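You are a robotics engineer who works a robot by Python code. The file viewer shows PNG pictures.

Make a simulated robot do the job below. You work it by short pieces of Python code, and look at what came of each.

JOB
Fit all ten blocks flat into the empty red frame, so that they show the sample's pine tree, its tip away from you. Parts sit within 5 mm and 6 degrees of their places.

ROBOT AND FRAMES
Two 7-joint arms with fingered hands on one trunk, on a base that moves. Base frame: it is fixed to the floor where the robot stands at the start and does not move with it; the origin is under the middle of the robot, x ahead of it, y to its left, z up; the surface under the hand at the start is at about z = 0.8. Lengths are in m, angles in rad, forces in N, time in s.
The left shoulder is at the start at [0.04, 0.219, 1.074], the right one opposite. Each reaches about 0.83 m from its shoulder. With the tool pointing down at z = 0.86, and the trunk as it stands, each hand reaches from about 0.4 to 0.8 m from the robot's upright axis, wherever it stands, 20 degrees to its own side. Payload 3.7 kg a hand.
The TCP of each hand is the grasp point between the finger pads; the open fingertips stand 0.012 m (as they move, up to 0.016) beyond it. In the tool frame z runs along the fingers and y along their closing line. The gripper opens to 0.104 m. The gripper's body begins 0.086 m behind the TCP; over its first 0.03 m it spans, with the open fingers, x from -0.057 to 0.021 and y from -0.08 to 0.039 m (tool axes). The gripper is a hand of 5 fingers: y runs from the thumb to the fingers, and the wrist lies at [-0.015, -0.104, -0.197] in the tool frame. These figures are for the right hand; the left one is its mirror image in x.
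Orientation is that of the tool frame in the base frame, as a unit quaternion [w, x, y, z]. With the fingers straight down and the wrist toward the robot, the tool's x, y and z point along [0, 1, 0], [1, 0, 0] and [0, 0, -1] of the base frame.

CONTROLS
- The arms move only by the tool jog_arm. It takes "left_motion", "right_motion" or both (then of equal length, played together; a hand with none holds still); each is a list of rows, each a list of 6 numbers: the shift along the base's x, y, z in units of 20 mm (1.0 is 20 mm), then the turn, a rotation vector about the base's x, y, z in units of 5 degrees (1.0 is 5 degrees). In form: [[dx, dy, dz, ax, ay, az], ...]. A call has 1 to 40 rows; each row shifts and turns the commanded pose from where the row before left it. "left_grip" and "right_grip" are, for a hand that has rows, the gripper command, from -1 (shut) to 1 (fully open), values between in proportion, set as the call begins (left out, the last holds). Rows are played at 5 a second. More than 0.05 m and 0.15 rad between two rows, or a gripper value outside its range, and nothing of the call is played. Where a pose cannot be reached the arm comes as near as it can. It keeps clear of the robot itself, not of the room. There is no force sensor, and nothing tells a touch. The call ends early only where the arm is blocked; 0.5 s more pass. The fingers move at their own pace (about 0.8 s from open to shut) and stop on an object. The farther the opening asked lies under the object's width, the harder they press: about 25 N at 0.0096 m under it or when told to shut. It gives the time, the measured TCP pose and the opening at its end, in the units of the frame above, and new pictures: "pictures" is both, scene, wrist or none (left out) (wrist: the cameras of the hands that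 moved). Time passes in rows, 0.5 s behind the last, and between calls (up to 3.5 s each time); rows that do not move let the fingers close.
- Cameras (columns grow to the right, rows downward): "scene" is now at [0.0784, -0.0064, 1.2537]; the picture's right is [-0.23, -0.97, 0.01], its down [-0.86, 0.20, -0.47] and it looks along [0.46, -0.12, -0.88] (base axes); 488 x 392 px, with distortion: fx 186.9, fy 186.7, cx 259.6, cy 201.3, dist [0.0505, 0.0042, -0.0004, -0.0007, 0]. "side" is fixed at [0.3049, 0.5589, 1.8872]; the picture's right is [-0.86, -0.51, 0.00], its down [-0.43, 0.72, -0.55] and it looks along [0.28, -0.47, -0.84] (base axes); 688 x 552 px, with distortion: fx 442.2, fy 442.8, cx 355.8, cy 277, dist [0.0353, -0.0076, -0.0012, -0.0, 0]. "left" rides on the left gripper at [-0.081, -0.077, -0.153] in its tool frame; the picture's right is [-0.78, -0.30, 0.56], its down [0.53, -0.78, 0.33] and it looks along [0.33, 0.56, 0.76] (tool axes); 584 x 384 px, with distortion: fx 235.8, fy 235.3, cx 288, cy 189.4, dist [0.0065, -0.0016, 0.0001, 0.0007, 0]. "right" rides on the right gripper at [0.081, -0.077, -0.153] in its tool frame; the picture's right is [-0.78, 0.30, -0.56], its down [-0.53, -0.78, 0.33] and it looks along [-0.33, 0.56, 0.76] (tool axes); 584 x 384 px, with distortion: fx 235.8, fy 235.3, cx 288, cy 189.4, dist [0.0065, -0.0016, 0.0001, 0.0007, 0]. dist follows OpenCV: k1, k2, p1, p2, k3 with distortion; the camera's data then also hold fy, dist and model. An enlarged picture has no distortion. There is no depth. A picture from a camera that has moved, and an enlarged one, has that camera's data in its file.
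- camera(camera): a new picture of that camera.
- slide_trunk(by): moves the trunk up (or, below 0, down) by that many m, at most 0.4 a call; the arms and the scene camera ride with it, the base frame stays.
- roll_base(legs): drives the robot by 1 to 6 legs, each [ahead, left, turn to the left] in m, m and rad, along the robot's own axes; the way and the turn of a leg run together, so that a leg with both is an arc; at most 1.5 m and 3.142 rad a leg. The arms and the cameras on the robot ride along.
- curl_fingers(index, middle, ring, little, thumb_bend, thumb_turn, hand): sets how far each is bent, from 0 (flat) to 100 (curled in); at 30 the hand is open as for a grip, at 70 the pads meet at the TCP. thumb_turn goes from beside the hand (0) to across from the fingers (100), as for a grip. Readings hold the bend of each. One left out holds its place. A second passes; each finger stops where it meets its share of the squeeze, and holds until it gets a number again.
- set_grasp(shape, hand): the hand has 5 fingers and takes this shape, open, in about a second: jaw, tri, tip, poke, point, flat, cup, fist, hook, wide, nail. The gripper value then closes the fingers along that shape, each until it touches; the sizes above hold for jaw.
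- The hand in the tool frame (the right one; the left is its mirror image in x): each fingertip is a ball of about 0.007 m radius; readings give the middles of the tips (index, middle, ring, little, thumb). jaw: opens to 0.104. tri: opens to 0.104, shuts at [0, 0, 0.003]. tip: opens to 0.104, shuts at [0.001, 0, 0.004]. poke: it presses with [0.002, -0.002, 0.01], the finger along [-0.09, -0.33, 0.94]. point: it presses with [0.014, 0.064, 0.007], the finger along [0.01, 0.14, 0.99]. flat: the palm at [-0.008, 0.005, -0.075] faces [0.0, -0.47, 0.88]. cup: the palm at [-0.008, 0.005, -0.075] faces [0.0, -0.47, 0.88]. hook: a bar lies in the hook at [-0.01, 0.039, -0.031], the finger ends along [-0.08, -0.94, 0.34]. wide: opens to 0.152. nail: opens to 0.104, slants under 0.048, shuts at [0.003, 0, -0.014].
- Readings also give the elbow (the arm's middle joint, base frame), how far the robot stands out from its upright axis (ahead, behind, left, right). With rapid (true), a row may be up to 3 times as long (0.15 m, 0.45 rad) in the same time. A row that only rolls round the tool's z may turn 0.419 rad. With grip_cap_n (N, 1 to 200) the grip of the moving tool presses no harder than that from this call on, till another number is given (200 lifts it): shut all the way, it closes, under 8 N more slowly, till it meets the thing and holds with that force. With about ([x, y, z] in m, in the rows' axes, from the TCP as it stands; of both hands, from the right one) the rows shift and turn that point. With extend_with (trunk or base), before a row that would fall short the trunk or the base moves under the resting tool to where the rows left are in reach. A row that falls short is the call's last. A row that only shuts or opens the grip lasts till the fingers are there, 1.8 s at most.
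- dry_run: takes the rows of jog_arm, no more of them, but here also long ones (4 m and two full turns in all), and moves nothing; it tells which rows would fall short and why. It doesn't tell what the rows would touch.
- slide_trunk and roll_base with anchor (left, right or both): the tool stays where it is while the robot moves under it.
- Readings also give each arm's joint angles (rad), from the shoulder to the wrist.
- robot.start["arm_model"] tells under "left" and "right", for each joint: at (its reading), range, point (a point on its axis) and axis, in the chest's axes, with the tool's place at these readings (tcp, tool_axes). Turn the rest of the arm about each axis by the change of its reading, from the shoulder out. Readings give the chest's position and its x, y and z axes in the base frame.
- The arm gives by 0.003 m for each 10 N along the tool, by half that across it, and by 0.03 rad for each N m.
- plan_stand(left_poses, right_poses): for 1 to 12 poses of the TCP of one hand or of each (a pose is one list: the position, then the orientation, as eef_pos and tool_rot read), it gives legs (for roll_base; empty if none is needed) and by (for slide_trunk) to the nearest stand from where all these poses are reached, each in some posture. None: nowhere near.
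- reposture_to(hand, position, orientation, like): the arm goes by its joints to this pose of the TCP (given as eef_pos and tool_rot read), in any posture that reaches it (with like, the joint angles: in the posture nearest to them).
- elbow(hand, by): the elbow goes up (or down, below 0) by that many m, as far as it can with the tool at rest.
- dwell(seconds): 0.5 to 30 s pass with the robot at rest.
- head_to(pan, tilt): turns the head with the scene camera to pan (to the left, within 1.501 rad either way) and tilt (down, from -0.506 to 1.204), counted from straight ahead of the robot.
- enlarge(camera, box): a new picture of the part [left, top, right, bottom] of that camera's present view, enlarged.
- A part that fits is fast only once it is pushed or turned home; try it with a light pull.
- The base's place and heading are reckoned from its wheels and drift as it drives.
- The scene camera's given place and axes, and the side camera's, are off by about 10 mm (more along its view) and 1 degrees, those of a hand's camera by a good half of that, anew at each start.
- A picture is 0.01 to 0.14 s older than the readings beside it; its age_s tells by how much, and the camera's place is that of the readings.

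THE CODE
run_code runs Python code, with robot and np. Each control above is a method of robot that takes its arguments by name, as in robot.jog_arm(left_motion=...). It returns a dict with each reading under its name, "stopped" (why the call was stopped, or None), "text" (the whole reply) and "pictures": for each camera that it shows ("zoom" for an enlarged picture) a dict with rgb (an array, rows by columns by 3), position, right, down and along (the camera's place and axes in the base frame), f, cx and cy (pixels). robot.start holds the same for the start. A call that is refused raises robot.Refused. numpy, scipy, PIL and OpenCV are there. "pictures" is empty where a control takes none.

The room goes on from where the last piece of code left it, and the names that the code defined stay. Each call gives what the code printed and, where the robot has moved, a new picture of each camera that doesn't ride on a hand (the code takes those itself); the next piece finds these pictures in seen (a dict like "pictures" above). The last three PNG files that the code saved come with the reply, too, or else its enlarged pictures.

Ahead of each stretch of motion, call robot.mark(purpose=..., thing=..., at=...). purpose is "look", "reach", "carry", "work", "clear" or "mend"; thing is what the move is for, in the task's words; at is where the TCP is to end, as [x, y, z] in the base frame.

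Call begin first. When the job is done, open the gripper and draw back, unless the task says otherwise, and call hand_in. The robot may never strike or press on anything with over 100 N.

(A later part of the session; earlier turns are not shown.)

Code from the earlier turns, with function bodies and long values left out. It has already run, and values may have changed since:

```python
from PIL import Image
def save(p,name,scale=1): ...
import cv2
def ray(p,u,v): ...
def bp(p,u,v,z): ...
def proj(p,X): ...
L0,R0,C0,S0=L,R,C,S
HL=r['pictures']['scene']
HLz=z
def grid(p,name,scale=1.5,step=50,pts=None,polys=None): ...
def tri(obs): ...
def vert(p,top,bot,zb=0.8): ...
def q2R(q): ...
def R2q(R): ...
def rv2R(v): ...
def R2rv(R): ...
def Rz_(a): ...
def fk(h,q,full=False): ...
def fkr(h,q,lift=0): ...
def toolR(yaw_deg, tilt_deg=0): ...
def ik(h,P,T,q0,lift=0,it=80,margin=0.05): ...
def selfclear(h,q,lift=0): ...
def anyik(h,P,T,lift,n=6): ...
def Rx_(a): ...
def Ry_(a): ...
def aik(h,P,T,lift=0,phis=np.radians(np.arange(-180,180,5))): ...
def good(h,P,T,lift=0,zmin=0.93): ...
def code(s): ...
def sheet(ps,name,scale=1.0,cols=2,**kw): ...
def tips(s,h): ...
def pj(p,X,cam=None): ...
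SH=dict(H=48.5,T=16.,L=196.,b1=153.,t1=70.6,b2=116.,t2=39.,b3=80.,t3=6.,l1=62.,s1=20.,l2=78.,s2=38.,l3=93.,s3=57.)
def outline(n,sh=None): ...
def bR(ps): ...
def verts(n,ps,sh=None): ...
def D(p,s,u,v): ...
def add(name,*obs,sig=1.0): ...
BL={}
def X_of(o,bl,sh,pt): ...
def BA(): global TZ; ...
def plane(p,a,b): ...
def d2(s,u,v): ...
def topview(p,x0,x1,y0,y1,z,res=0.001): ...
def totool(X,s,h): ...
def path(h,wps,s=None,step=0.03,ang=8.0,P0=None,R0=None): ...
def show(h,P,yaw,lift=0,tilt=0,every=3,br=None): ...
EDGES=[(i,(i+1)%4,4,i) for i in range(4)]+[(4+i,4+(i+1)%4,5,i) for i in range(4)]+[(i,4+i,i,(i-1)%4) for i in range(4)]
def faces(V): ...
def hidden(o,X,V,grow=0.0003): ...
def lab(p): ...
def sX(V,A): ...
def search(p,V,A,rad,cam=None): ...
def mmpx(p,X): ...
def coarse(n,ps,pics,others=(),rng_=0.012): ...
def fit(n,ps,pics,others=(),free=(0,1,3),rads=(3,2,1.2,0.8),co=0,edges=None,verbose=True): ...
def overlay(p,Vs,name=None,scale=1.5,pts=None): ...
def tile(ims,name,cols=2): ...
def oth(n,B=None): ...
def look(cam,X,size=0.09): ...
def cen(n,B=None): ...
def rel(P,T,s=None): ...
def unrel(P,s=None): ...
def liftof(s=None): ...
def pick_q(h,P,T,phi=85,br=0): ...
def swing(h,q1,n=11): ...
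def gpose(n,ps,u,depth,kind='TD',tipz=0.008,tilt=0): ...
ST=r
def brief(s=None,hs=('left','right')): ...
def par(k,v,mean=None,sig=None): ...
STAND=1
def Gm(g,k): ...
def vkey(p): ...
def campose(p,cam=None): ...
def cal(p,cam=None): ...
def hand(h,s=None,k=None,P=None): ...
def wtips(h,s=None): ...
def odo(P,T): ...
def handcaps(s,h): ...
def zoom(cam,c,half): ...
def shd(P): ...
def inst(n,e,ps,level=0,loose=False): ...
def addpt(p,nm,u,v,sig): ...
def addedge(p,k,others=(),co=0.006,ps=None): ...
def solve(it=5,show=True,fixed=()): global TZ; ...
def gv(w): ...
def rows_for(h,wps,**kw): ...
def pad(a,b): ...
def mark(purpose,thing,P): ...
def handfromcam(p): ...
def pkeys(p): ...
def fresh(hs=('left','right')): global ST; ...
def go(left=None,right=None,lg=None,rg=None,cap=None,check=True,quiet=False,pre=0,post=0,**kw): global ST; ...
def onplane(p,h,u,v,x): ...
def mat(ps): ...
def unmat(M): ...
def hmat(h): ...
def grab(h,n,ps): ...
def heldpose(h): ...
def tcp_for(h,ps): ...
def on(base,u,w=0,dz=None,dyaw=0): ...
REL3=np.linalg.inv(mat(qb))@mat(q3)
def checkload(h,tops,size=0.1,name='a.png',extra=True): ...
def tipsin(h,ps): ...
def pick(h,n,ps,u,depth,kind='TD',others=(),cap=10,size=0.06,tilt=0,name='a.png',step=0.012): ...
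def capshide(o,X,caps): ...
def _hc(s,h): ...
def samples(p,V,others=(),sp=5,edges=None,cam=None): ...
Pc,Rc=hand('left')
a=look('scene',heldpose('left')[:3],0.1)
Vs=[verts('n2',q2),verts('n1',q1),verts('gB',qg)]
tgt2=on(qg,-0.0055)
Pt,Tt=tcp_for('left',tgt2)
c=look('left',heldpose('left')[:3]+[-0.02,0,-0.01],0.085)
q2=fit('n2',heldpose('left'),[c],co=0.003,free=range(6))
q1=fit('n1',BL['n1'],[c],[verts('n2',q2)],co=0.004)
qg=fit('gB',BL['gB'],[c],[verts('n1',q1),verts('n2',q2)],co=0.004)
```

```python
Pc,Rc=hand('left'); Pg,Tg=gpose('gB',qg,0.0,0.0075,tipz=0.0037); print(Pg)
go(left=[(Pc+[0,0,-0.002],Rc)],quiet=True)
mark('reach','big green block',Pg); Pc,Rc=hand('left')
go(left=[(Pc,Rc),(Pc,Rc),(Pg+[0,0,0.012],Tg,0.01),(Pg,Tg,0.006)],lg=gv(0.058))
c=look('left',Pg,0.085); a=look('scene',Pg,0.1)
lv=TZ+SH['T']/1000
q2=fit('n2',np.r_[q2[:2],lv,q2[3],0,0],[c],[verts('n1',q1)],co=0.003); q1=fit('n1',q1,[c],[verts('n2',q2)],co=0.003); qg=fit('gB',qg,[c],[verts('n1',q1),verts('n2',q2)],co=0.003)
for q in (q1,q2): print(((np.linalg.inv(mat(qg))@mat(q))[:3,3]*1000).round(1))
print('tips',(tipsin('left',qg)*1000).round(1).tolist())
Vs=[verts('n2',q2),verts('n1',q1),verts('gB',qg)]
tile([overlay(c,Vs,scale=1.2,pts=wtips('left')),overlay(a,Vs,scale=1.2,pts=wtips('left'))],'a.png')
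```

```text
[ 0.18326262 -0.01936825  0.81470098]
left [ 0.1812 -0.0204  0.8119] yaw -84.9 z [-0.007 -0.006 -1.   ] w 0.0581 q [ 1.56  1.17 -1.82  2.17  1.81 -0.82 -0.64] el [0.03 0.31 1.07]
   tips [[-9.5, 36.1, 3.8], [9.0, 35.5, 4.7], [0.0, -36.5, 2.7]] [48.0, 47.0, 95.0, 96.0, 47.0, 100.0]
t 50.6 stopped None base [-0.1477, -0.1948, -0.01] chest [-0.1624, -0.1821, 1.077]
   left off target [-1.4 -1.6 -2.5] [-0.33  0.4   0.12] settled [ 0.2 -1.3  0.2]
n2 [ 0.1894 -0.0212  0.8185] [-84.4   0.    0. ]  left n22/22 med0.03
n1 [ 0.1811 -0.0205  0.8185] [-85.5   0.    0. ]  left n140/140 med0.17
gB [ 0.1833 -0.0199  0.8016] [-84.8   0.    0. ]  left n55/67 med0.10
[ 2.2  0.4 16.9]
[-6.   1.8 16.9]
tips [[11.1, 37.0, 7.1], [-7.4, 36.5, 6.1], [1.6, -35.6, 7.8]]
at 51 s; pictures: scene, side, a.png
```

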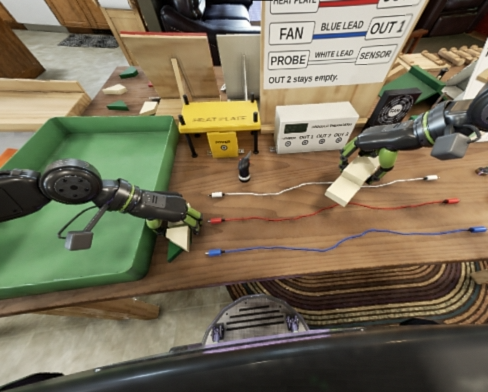

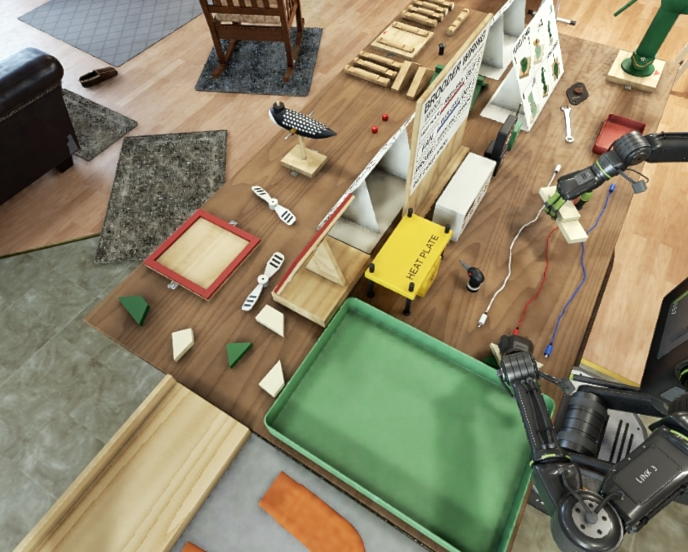

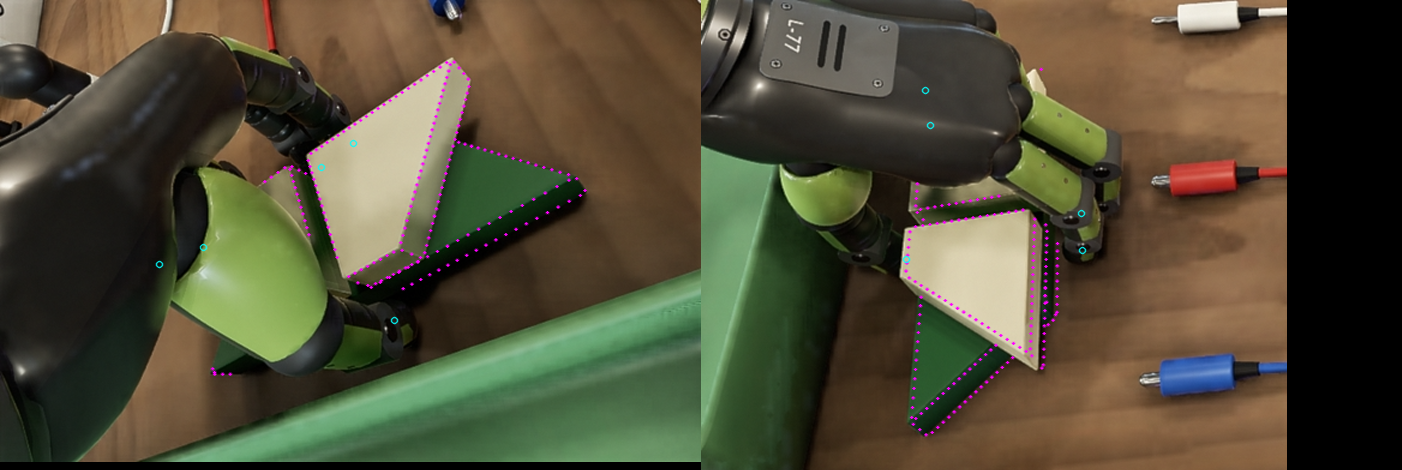

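```python
Pc,Rc=hand('left')
go(left=[(Pc+[0.001,0,0.002],Rc)],lg=-1,cap=16,post=3)
c=look('left',Pg,0.085)
q1=fit('n1',q1,[c],[verts('n2',q2)],co=0.003); qg=fit('gB',qg,[c],[verts('n1',q1),verts('n2',q2)],co=0.003); q2=fit('n2',q2,[c],[verts('n1',q1)],co=0.002)
print('tips',(tipsin('left',qg)*1000).round(1).tolist())
grab('left','gB',qg); REL1=np.linalg.inv(mat(qg))@mat(q1); REL2=np.linalg.inv(mat(qg))@mat(q2); print(REL1[:3,3],REL2[:3,3])
assert 0.040<ST['left_grip_width']<0.049
Pc,Rc=hand('left'); mark('carry','big green block with the two small cream blocks',[0.22,-0.04,0.93])
go(left=[(Pc+[0,0,0.008],Rc,0.008),(Pc+[0.002,-0.008,0.04],Rc,0.014)])
q=checkload('left',{'n1':REL1,'n2':REL2},size=0.085)
```

```text
left [ 0.1841 -0.0186  0.814 ] yaw -84.9 z [-0.008 -0.002 -1.   ] w 0.0434 q [ 1.57  1.17 -1.81  2.17  1.82 -0.83 -0.65] el [0.03 0.31 1.07]
   tips [[-8.6, 28.2, 3.7], [9.3, 28.1, 4.8], [-0.1, -31.5, 3.1]] [54.0, 54.0, 97.0, 98.0, 54.0, 100.0]
t 51.8 stopped None base [-0.1477, -0.1948, -0.01] chest [-0.1623, -0.182, 1.077]
   left off target [2.  1.8 0.1] [0.23 0.06 0.02] settled [1.3 1.  1.2]
n1 [ 0.1827 -0.0191  0.8185] [-85.6   0.    0. ]  left n143/143 med0.22
gB [ 0.1846 -0.0185  0.8016] [-84.9   0.    0. ]  left n55/65 med0.08
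n2 [ 0.1909 -0.0198  0.8185] [-84.4   0.    0. ]  left n25/25 med0.05
tips [[8.4, 28.9, 9.2], [-9.5, 28.8, 7.9], [0.0, -30.8, 9.7]]
[0.00192269 0.00037615 0.01693664] [-0.00619887  0.00186493  0.01693586]
left [ 0.1836 -0.0286  0.8542] yaw -85.1 z [-0.006 -0.003 -1.   ] w 0.0419 q [ 1.68  1.16 -1.79  2.19  1.89 -0.89 -0.59] el [0.03 0.31 1.09]
   tips [[-8.6, 28.2, 3.7], [7.6, 27.9, 4.4], [-0.1, -31.5, 3.1]] [54.0, 54.0, 100.0, 100.0, 54.0, 100.0]
t 53.0 stopped None base [-0.1477, -0.1948, -0.01] chest [-0.1623, -0.1822, 1.0766]
   left off target [-2.6 -2.   0.2] [-0.11 -0.11 -0.16] settled [-1.  -1.9  0.4]
gB [ 0.1838 -0.0278  0.8415] [-84.6  -0.9   1.2]  left n68/68 med0.06
  in-hand change [-0.2  0.8 -0.3] [ 0.4 -1.   1.1]
   n1 on it [ 2.5 -0.8 20. ]
   n2 on it [-7.1  2.1 16.9]
at 53 s; pictures: scene, side, a.png
```

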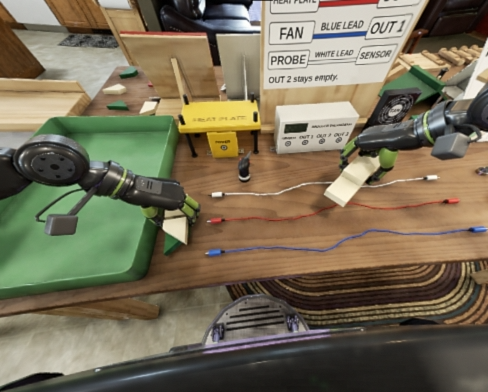

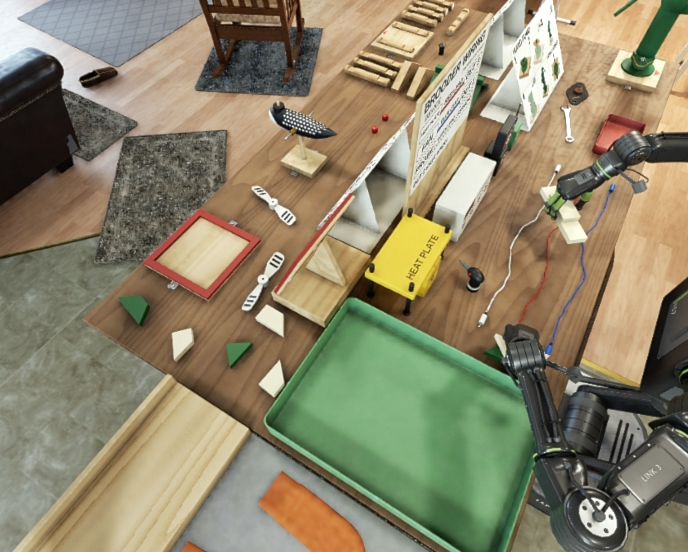

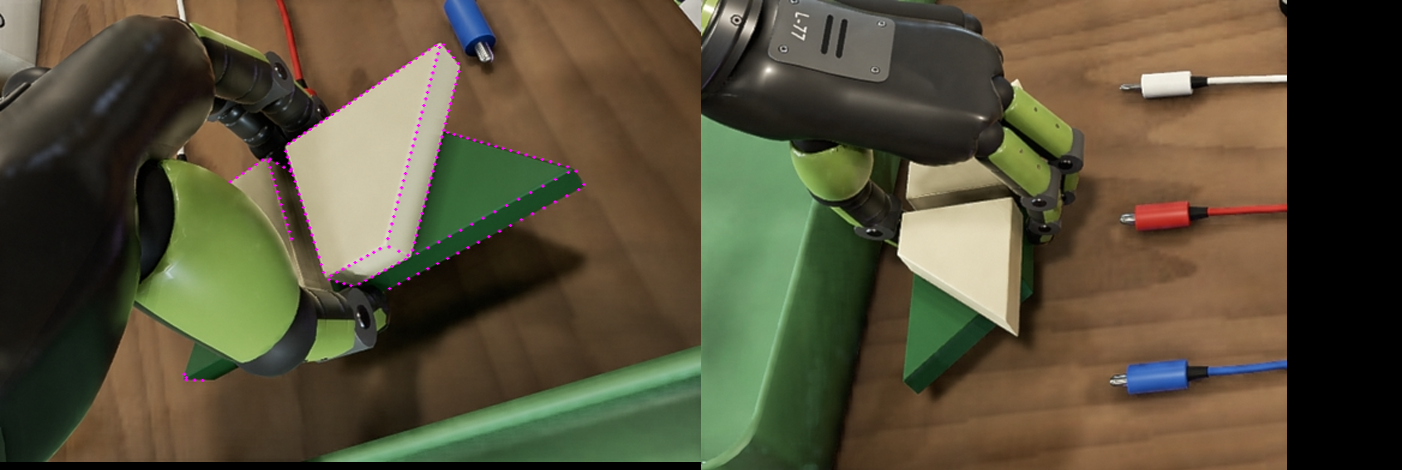

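```python
Pc,Rc=hand('left')
go(left=[(Pc+[0.005,-0.004,0.05],toolR(-82),0.02),([0.235,0.0,0.94],toolR(-45),0.015)],ang=7)
print(ST['stands out'])
q=checkload('left',{'n1':REL1,'n2':REL2},size=0.085,name='c.png')
sc=robot.camera(camera='scene')['pictures']['scene']; sc['cam']='scene'; sc['G']=1
sd=robot.camera(camera='side')['pictures']['side']; sd['cam']='side'
print('front module',[bp(cal(sc),255,295,z).round(2) for z in (0.1,0.2,0.3)],'leg foot',bp(cal(sc),155,310,0).round(2))
print('side: base',[bp(cal(sd),*q,0.22).round(2) for q in [(570,520),(612,520),(535,480),(650,440)]])
for n,q in dict(sofaFoot=(68,170),sofaBot=(0,205),rugs=(226,131),rocker=(290,80),rocker2=(212,78),slipper=(117,72),floorline=(95,233)).items(): print(n,bp(cal(sd),*q,0).round(2))
for n,q in dict(counterTop=(0,0)).items(): pass
def floormap(ps,x0,x1,y0,y1,res=0.006,z=0):
    xs=np.arange(x1,x0,-res); ys=np.arange(y1,y0,-res); X,Y=np.meshgrid(xs,ys,indexing='ij'); W=np.c_[X.ravel(),Y.ravel(),np.full(X.size,z)]; im=np.zeros((*X.shape,3),np.uint8)
    for p in ps:
        c=cal(p); dd=W-c['position']; dz=dd@c['along']; q=proj(c,W); H_,W_=p['rgb'].shape[:2]
        ok=((dz>0.45*np.linalg.norm(dd,axis=1))&(q[:,0]>0)&(q[:,0]<W_-1)&(q[:,1]>0)&(q[:,1]<H_-1)).reshape(X.shape); q=q.reshape(*X.shape,2).astype(np.float32)
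        w=cv2.remap(np.ascontiguousarray(p['rgb']).astype(np.uint8),q[...,0],q[...,1],cv2.INTER_LINEAR); im[ok]=w[ok]
    for x in np.arange(np.ceil(x0*2)/2,x1,.5):
        v=int((x1-x)/res); cv2.line(im,(0,v),(im.shape[1],v),(0,255,255),1); cv2.putText(im,'%.1f'%x,(2,v-2),0,0.45,(255,255,0),1)
    for y in np.arange(np.ceil(y0*2)/2,y1,.5):
        u=int((y1-y)/res); cv2.line(im,(u,0),(u,im.shape[0]),(0,255,255),1); cv2.putText(im,'%.1f'%y,(u+2,12),0,0.45,(255,255,0),1)
    return im
Image.fromarray(floormap([L0,HL,S0],-1.8,3.5,-1.5,4.0)).save('a.png')
```

```text
left [ 2.341e-01 -1.000e-04  9.387e-01] yaw -45.1 z [-0.001  0.001 -1.   ] w 0.0418 q [ 1.92  1.2  -1.74  2.24  1.6  -1.01  0.29] el [0.01 0.32 1.12]
   tips [[-8.6, 28.2, 3.7], [7.6, 27.9, 4.4], [-0.1, -31.5, 3.1]] [54.0, 54.0, 100.0, 100.0, 54.0, 100.0]
t 55.2 stopped None base [-0.1477, -0.1948, -0.01] chest [-0.1604, -0.1832, 1.0751]
   left off target [-0.3 -0.6 -0.9] [0.05 0.08 0.01] settled [-2.7 -1.7 -2. ]
[0.447, 0.399, 0.585, 0.59]
gB [2.332e-01 4.000e-04 9.269e-01] [-44.9  -1.    0.8]  left n67/67 med0.05
  in-hand change [-1.   0.5  0.6] [ 0.2 -0.8  0.4]
   n1 on it [ 2.6 -0.5 19.1]
   n2 on it [-6.4  1.8 17. ]
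front module [array([ 0.12, -0.2 ,  0.1 ]), array([ 0.11, -0.2 ,  0.2 ]), array([ 0.09, -0.2 ,  0.3 ])] leg foot [0.13 0.37 0.  ]
side: base [array([-0.23,  0.08,  0.22]), array([-0.34,  0.01,  0.22]), array([-0.09,  0.02,  0.22]), array([-0.4 , -0.31,  0.22])]
sofaFoot [ 2.8  -0.29  0.  ]
sofaBot [2.9  0.09 0.  ]
rugs [ 2.23 -1.05  0.  ]
rocker [ 2.19 -1.7   0.  ]
rocker2 [ 2.68 -1.44 -0.  ]
slipper [ 3.3  -1.14  0.  ]
floorline [ 2.29 -0.03  0.  ]
at 55 s; pictures: scene, side, c.png, a.png
```

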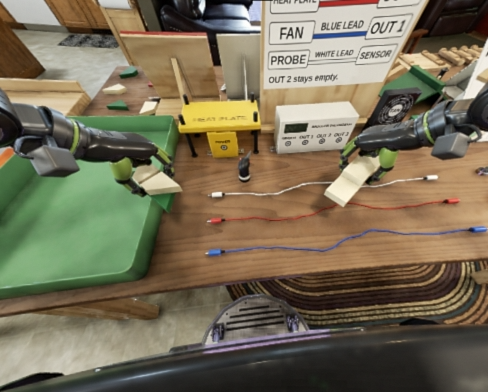

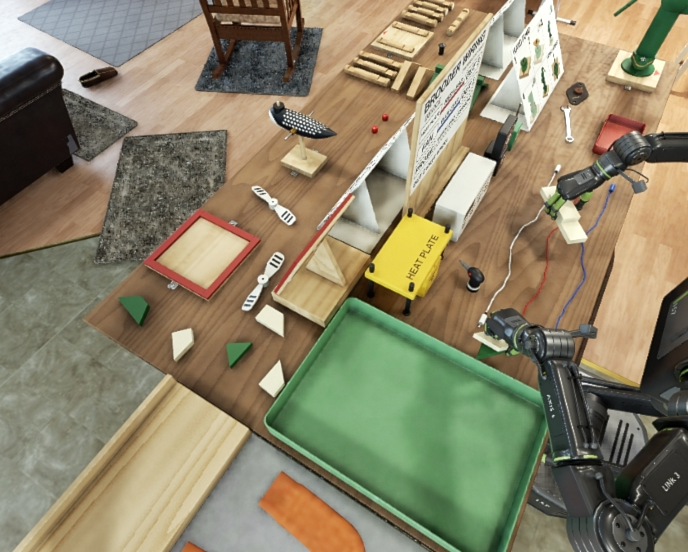

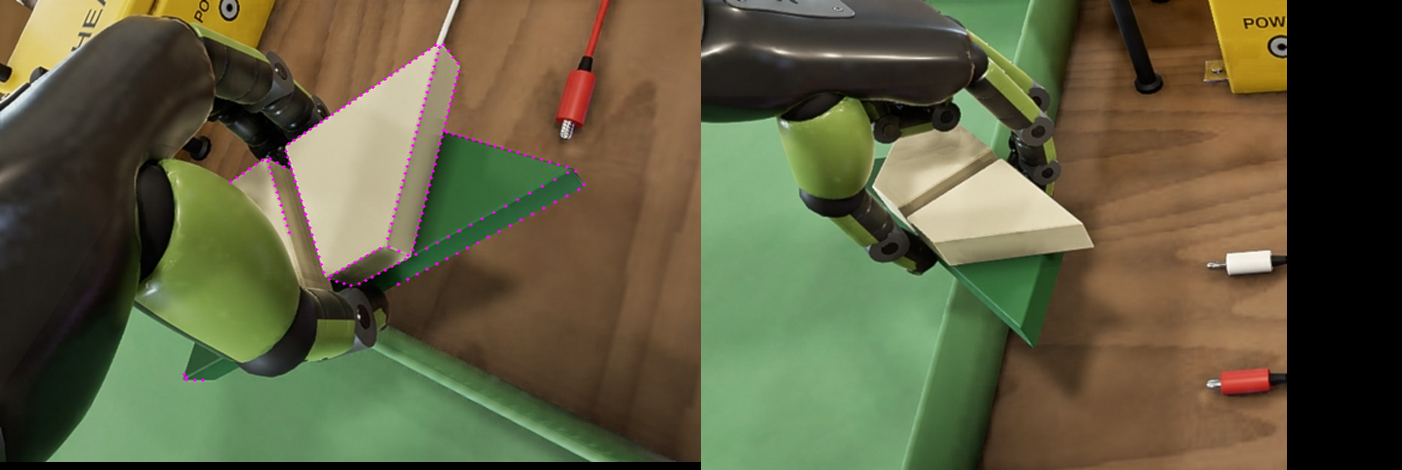

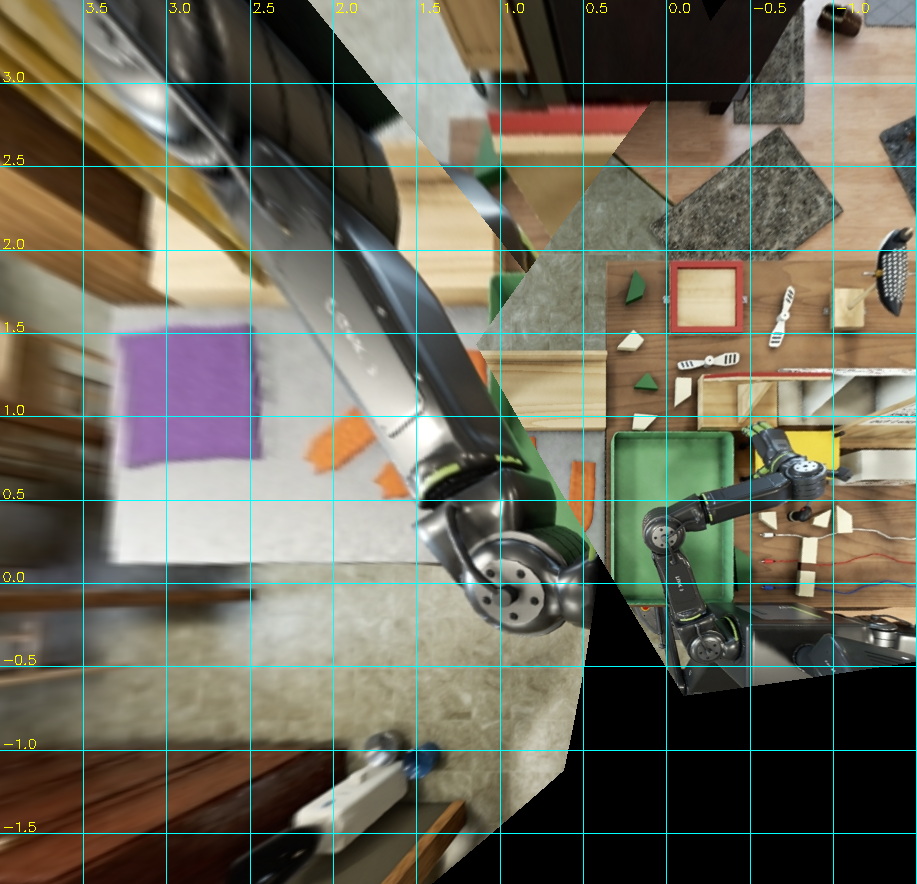

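```python
robot.mark(purpose='carry',thing='the five stacked blocks, round the table to the red frame',at=[1.17,0.10,0.93])
r=robot.head_to(pan=-0.3,tilt=0.6)
r=robot.roll_base(legs=[[0.0,0.40,1.581],[0.85,0,0]]); ST=r; ST['G']=STAND; fresh(); brief(); print(r['stands out'])
H2=r['pictures']['scene']; H2['cam']='scene'; H2['G']=1; grid(H2,'b.png',2)
q=checkload('left',{'n1':REL1,'n2':REL2},size=0.085,name='c.png',extra=False)
q=checkload('right',{'n3':REL3},name='d.png',extra=False)
tile([np.array(Image.open(f)) for f in ('c.png','d.png')],'a.png')
```

```text
left [-0.6063  1.2704  0.9378] yaw 44.9 z [ 0.002 -0.002 -1.   ] w 0.041 q [ 1.92  1.25 -1.73  2.26  1.61 -1.    0.26] el [-0.93  1.03  1.11]
   tips [[-8.6, 28.2, 3.7], [10.0, 28.1, 3.2], [-0.1, -31.5, 3.1]] [54.0, 54.0, 100.0, 100.0, 54.0, 100.0]
right [-0.1391  1.2659  0.9274] yaw 130.3 z [ 0.001 -0.004 -1.   ] w 0.0416 q [ 1.56  1.48 -1.37  2.22  1.65 -1.08  0.06] el [0.12 0.97 1.08]
   tips [[9.1, 28.3, 3.7], [-9.3, 28.3, 4.7], [0.0, -31.1, 2.6]] [53.0, 54.0, 100.0, 100.0, 55.0, 100.0]
t 65.0 stopped None base [-0.4121, 0.883, 1.565] chest [-0.4114, 0.8832, 1.0757]
[0.448, 0.393, 0.581, 0.601]
gB [-0.6094  1.2674  0.9257] [45.2 -2.6 -0.6]  left n62/66 med0.05
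  in-hand change [-1.2 -0.6  0.5] [ 0.3 -2.5 -0.9]
   n1 on it [ 3.1 -1.2 18.5]
   n2 on it [-8.9  5.8 12.3]
bar [-0.1396  1.2649  0.9147] [130.4  -0.6  -0.4]  right n75/82 med0.05
  in-hand change [ 0.6  0.3 -0.8] [ 0.4 -0.6 -0.3]
   n3 on it [-38.1   0.2  17.3]
at 65 s; pictures: scene, side, b.png, c.png, d.png
```

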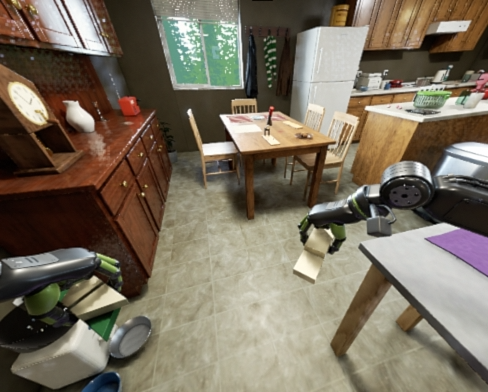

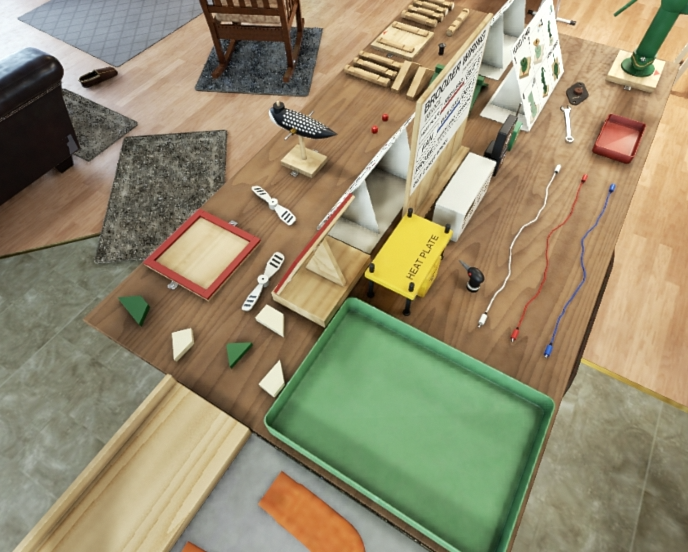

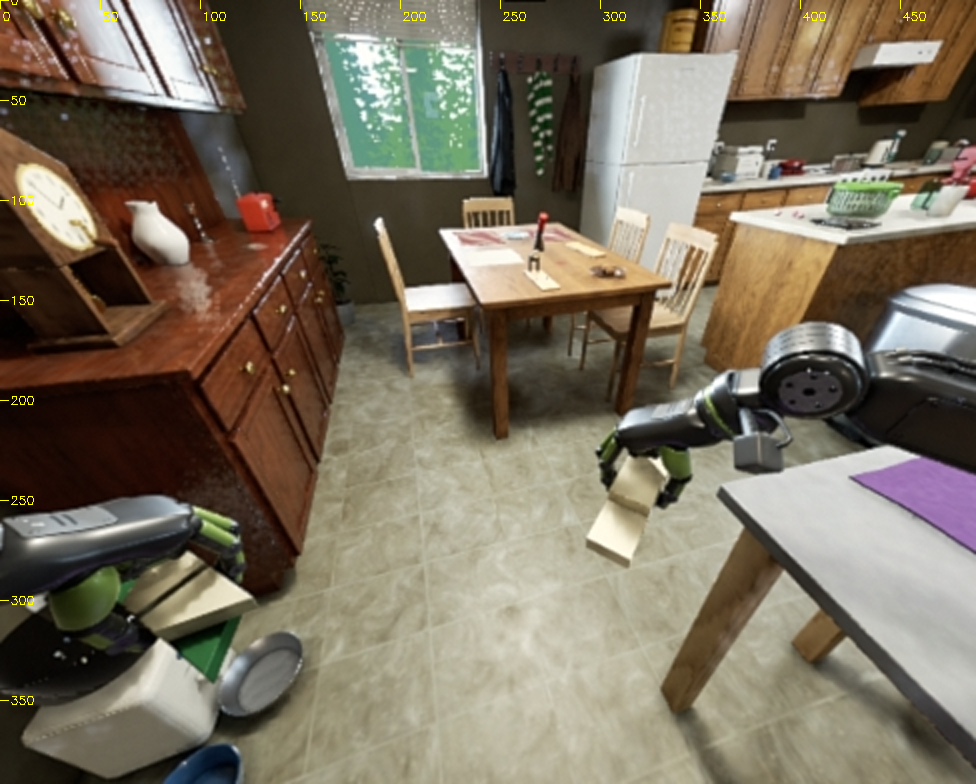

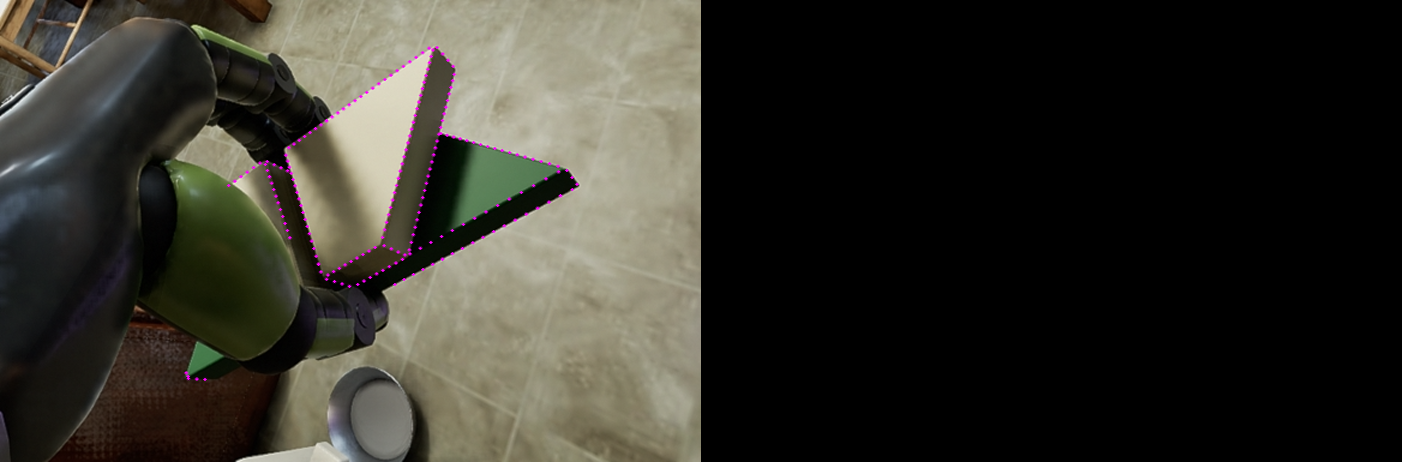

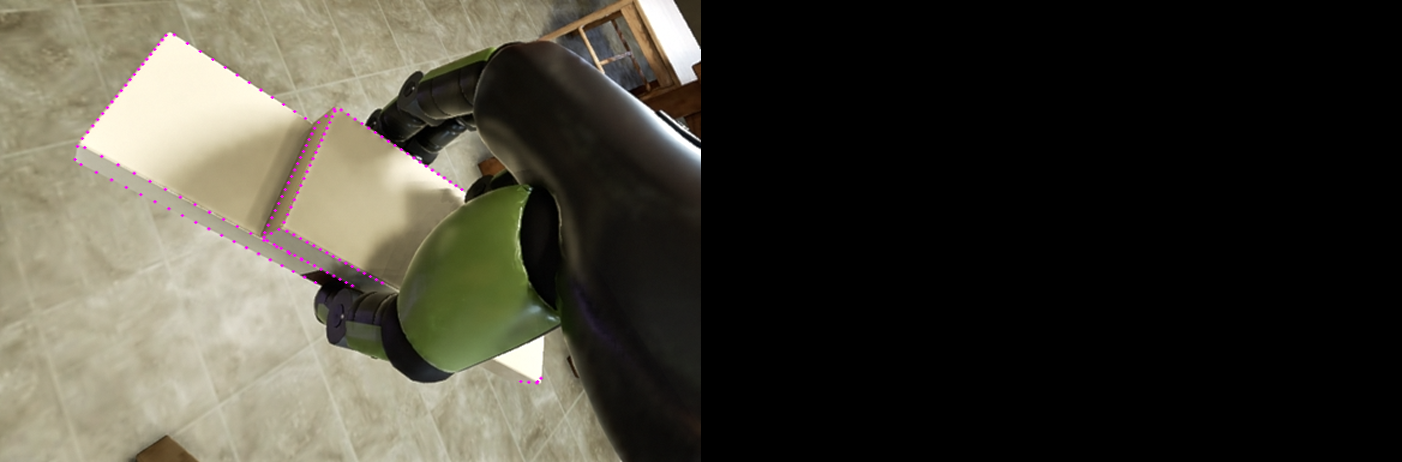

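```python
for n,(u,v,z) in dict(t2corner=(360,245,.8),t2legfoot=(338,356,0),otherfoot=(404,331,0),dinleg1=(250,219,0),dinleg2=(311,207,0),dinTop1=(242,152,.75),dinTop2=(335,141,.75),chair=(336,193,0),counter=(353,183,0),counter2=(372,190,0),bowl=(150,325,0.02),sideb=(150,276,0)).items():
    print(n,bp(cal(H2),u,v,z).round(2))
print('yellow foot',bp(cal(HLz),*d2(2,558,480),0.84).round(2),bp(cal(HLz),*d2(2,480,425),0.84).round(2))
for q in [(735,117),(850,118)]:
    dd=ray(cal(HLz),*d2(2,*q)); o=cal(HLz)['position']; print([(o+dd*(x-o[0])/dd[0]).round(2).tolist() for x in (0.7,0.8,0.9)])
rr=robot.camera(camera='right')['pictures']['right']; save(rr,'a.png',1.5)
ll=robot.camera(camera='left')['pictures']['left']; save(ll,'b.png',1.5)
```

```text
t2corner [0.08 1.32 0.8 ]
t2legfoot [0.14 1.23 0.  ]
otherfoot [0.58 1.22 0.  ]
dinleg1 [-0.03  2.45  0.  ]
dinleg2 [0.69 2.45 0.  ]
dinTop1 [-0.08  2.41  0.75]
dinTop2 [0.77 2.41 0.75]
chair [1.13 2.61 0.  ]
counter [1.5  2.76 0.  ]
counter2 [1.6  2.54 0.  ]
bowl [-0.85  1.69  0.02]
sideb [-0.91  2.05  0.  ]
yellow foot [0.66 0.93 0.84] [0.64 1.15 0.84]
[[0.7, 0.9, 1.3], [0.8, 1.01, 1.3], [0.9, 1.13, 1.3]]
[[0.7, 0.76, 1.3], [0.8, 0.86, 1.3], [0.9, 0.95, 1.3]]
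at 65 s; pictures: a.png, b.png
```

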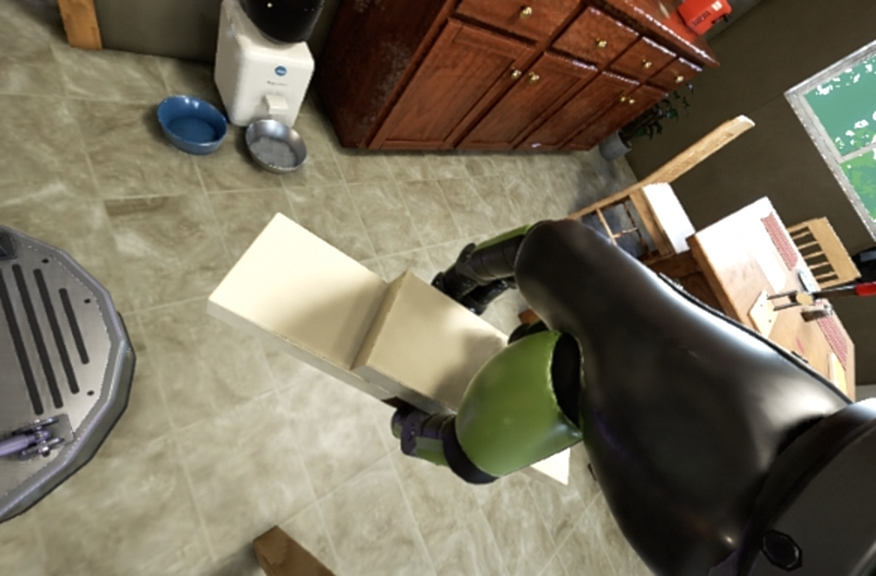

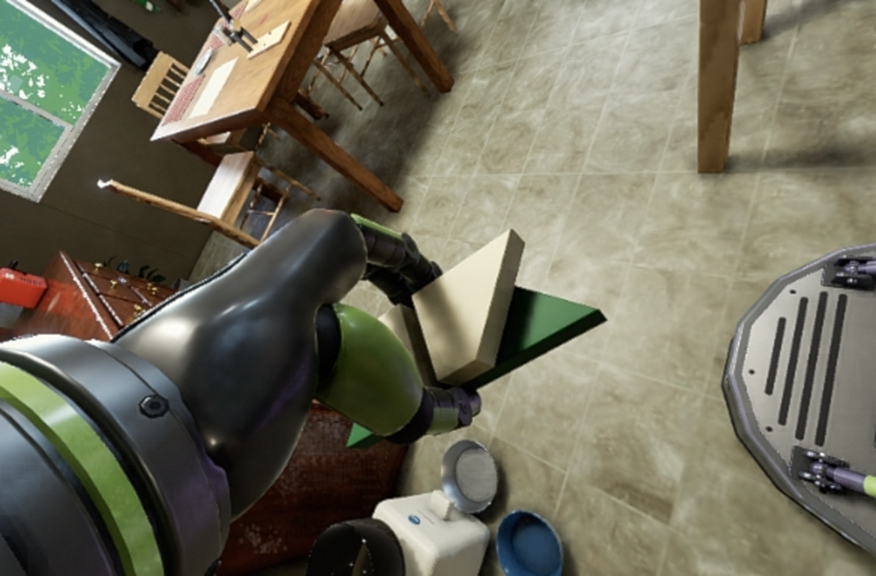

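```python
r=robot.roll_base(legs=[[0.39,0,0],[0.94,0,-1.565],[0.30,0,0]]); ST=r; ST['G']=STAND; fresh(); brief(); print(r['stands out'])
H3=r['pictures']['scene']; H3['cam']='scene'; H3['G']=1; grid(H3,'b.png',2)
q=checkload('left',{'n1':REL1,'n2':REL2},size=0.085,name='/tmp/c.png',extra=False)
q=checkload('right',{'n3':REL3},name='/tmp/d.png',extra=False)
tile([np.array(Image.open(f))[:,:701] for f in ('/tmp/c.png','/tmp/d.png')],'a.png')
Image.fromarray(floormap([H3],-0.5,3.5,-1.0,3.5,res=0.005)).save('c.png')
```

```text
left [0.8786 2.0661 0.9378] yaw -45.6 z [-0.006 -0.002 -1.   ] w 0.0418 q [ 1.92  1.26 -1.73  2.27  1.61 -1.01  0.26] el [0.64 2.39 1.11]
   tips [[-8.8, 27.2, 4.0], [8.8, 26.6, 4.3], [-0.1, -31.5, 3.1]] [55.0, 54.0, 100.0, 100.0, 55.0, 100.0]
right [0.8702 1.599  0.9257] yaw 39.7 z [-0.008 -0.002 -1.   ] w 0.0417 q [ 1.56  1.48 -1.36  2.23  1.66 -1.08  0.06] el [0.57 1.34 1.08]
   tips [[9.1, 28.3, 3.7], [-9.3, 28.3, 4.7], [0.0, -31.1, 2.6]] [53.0, 54.0, 100.0, 100.0, 55.0, 100.0]
t 74.1 stopped None base [0.4869, 1.8791, -0.008] chest [0.4923, 1.8757, 1.0746]
[0.45, 0.391, 0.582, 0.601]
gB [0.8741 2.0688 0.9288] [-46.2  -0.1  -2.1]  left n69/70 med0.09
  in-hand change [-1.2  1.8  3.7] [-0.5  0.  -2.2]
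   n1 on it [ 2.8  0.5 16.2]
   n2 on it [-6.2  1.5 16.9]
bar [0.8681 1.5986 0.9133] [39.7 -0.5 -0.6]  right n84/84 med0.04
  in-hand change [ 0.1 -0.5 -0.5] [ 0.3 -0.2 -0.6]
   n3 on it [-38.7   0.4  17.7]
at 74 s; pictures: scene, side, d.png, a.png, c.png
```

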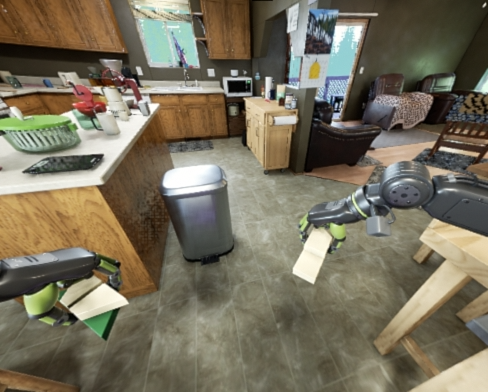

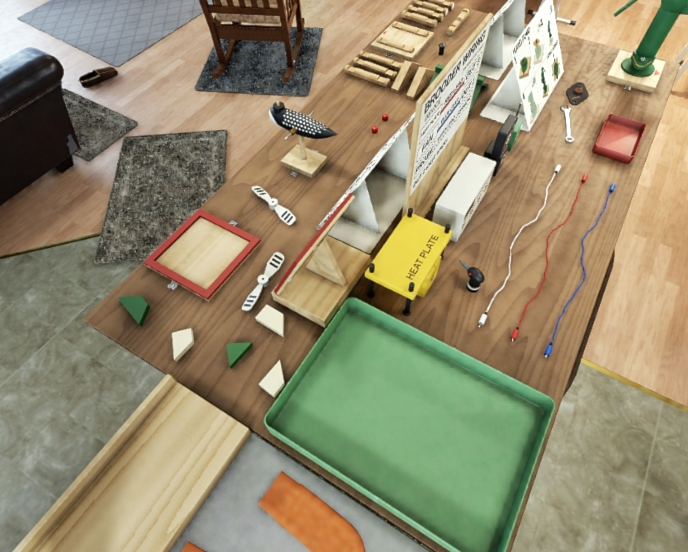

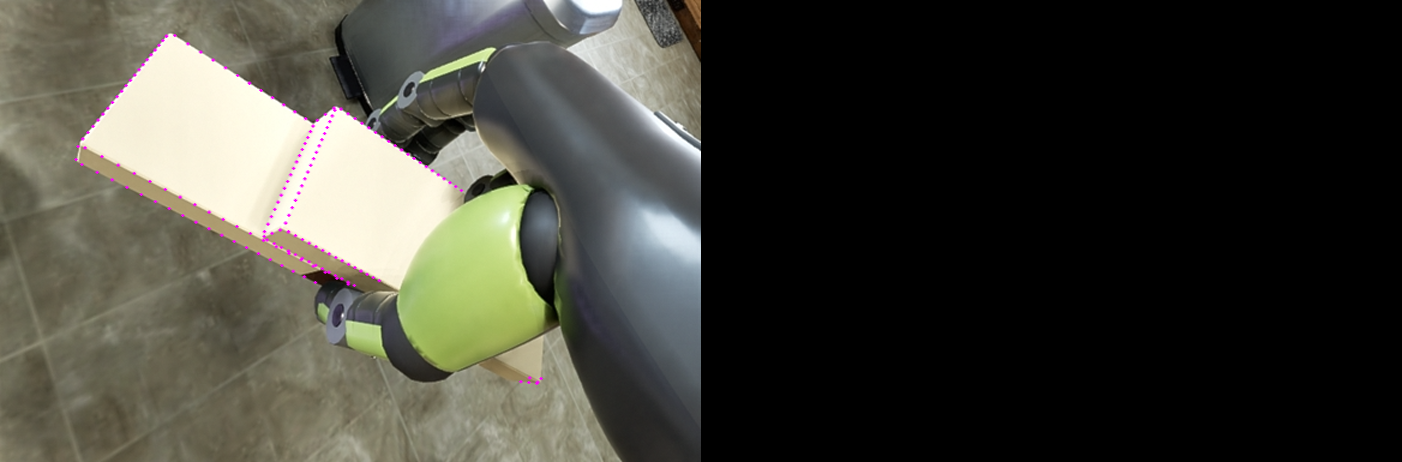

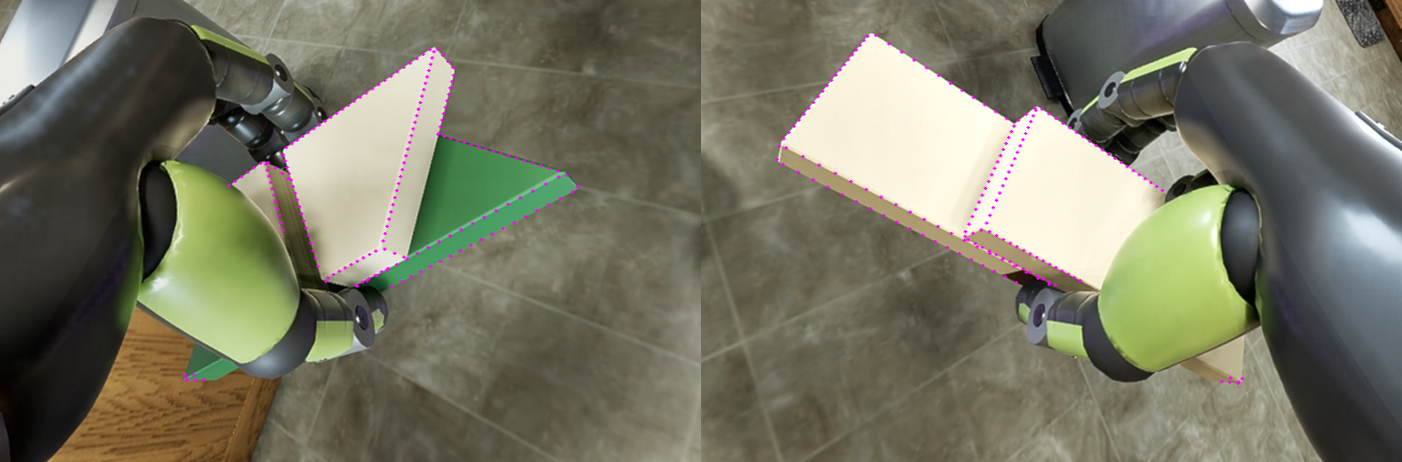

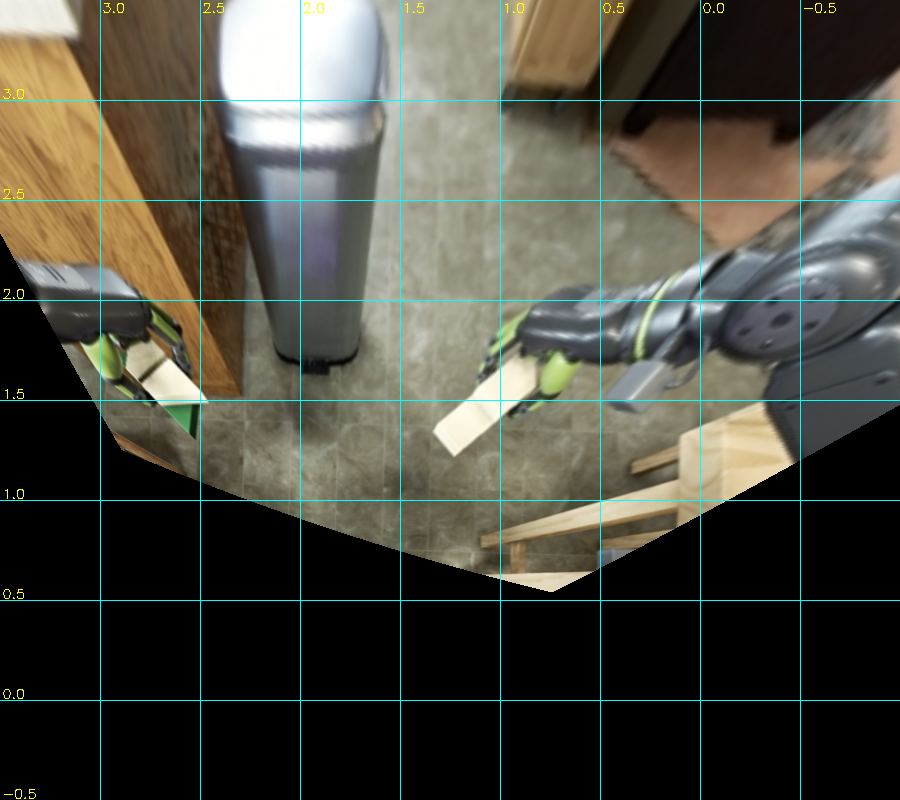

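```python
robot.mark(purpose='look',thing='the aisle to the red frame',at=[0.87,1.6,0.926])
r=robot.head_to(pan=-1.15,tilt=0.45); H4=r['pictures']['scene']; H4['cam']='scene'; H4['G']=1; grid(H4,'a.png',2)
```

```text
at 76 s; pictures: scene, side, a.png
```

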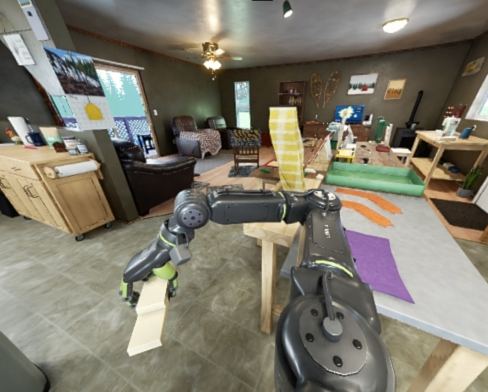

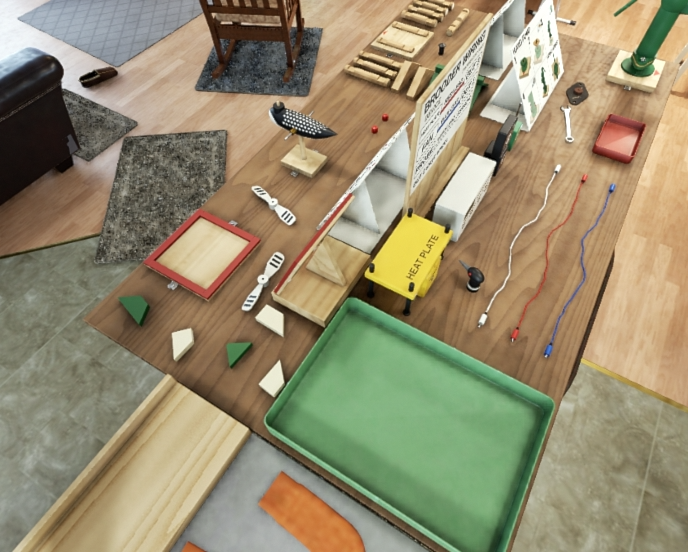

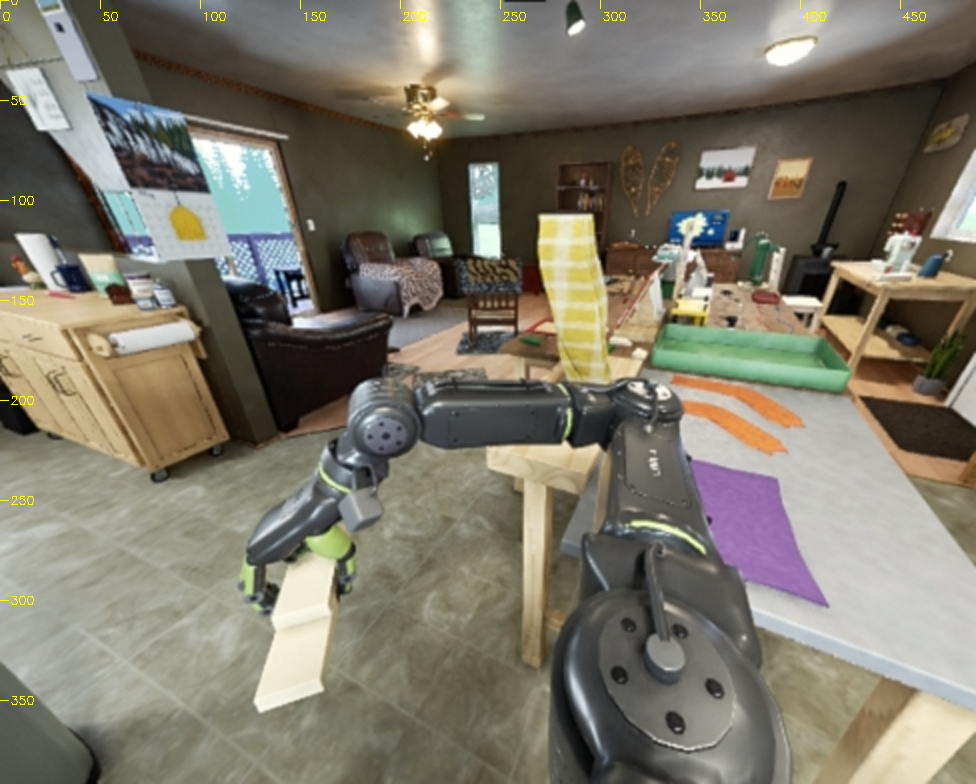

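```python
for q in [(538,214),(594,214),(560,375),(610,378)]:
    dd=ray(cal(H4),*d2(2,*q)); o=cal(H4)['position']; print([(o+dd*(y-o[1])/dd[1]).round(2).tolist() for y in (0.7,0.85,1.0)])
print('bench corner',bp(cal(H4),*d2(2,487,450),0.86).round(2),'leg',bp(cal(H4),*d2(2,532,666),0).round(2),'tray',bp(cal(H4),*d2(2,849,372),0.872).round(2),'t2',bp(cal(H4),*d2(2,560,545),0.8).round(2))
print('bin',[bp(cal(H3),*q,0).round(2) for q in [(186,260),(233,250),(210,264)]],'counter',bp(cal(H3),158,291,0).round(2),bp(cal(H3),104,183,0.92).round(2))
def twist(a,b):
    th=b[2]-a[2]; d=Rz_(-a[2])[:2,:2]@(np.array(b[:2])-a[:2]); k=1 if abs(th)<1e-6 else (th/2)/np.sin(th/2)
    v=k*Rz_(-th/2)[:2,:2]@d; return [float(v[0]),float(v[1]),float(th)]
def sweep(a,legs,n=30):
    out=[np.array(a,float)]
    for l in legs:
        for i in range(n):
            p=out[-1]; out.append(p+np.r_[Rz_(p[2]+l[2]/n/2)[:2,:2]@np.array(l[:2])/n,l[2]/n])
    return np.array(out)
W=[np.array(ST['robot x, y, heading']),np.array([1.0,1.76,-0.15]),np.array([1.58,0.98,-0.9]),np.array([1.62,0.11,-np.pi])]
legs=[twist(W[i],W[i+1]) for i in range(3)]; print(np.round(legs,3)); Sw=sweep(W[0],legs)
def pts_(off): return np.array([p[:2]+Rz_(p[2])[:2,:2]@off for p in Sw])
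def dbox(P,x0,x1,y0,y1): return np.linalg.norm(np.maximum(0,np.maximum([x0,y0]-P,P-[x1,y1])),axis=1).min().round(2)
for nm,off in dict(axis=[0,0],rear=[-0.39,0],relbow=[0.08,-0.55],rwrist=[0.3,-0.35],rhand=[0.42,-0.27],lhand=[0.42,0.2],lelbow=[0.15,0.52]).items():
    P=pts_(np.array(off)); print(nm,'cloth',dbox(P,0.66,0.88,0.7,1.05),'bench',dbox(P,0.66,0.93,0.45,1.2),'t2',dbox(P,0.06,0.68,0.45,1.42),'bin',dbox(P,1.63,2.0,1.7,2.13),'counter',dbox(P,1.45,3,2.24,3),'table',dbox(P,0.06,1.24,-2,0.45),'sofa',dbox(P,2.7,3.5,-1,1))
```

```text
[[0.95, 0.7, 1.3], [0.89, 0.85, 1.3], [0.84, 1.0, 1.3]]
[[0.8, 0.7, 1.3], [0.76, 0.85, 1.3], [0.73, 1.0, 1.3]]
[[0.86, 0.7, 0.85], [0.82, 0.85, 0.91], [0.77, 1.0, 0.98]]
[[0.71, 0.7, 0.86], [0.68, 0.85, 0.93], [0.66, 1.0, 0.99]]
bench corner [0.87 1.19 0.86] leg [0.79 1.1  0.  ] tray [0.07 0.41 0.87] t2 [0.67 1.32 0.8 ]
bin [array([1.72, 2.11, 0.  ]), array([1.7 , 1.73, 0.  ]), array([1.62, 1.93, 0.  ])] counter [1.51 2.29 0.  ] [1.39 2.2  0.92]
[[ 0.521 -0.078 -0.142]
 [ 0.914 -0.393 -0.75 ]
 [ 0.953  0.516 -2.242]]
axis cloth 0.61 bench 0.48 t2 0.41 bin 0.38 counter 0.65 table 0.38 sofa 0.83
rear cloth 0.51 bench 0.38 t2 0.35 bin 0.44 counter 0.75 table 0.77 sofa 0.56
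relbow cloth 0.18 bench 0.03 t2 0.0 bin 0.8 counter 1.13 table 0.13 sofa 1.16
rwrist cloth 0.43 bench 0.27 t2 0.15 bin 0.51 counter 0.88 table 0.08 sofa 1.2
rhand cloth 0.45 bench 0.28 t2 0.29 bin 0.37 counter 0.78 table 0.0 sofa 1.06
lhand cloth 0.85 bench 0.6 t2 0.69 bin 0.01 counter 0.32 table 0.0 sofa 0.66
lelbow cloth 1.15 bench 1.02 t2 0.95 bin 0.0 counter 0.11 table 0.23 sofa 0.36
at 76 s; pictures: none, as the robot has not moved
```

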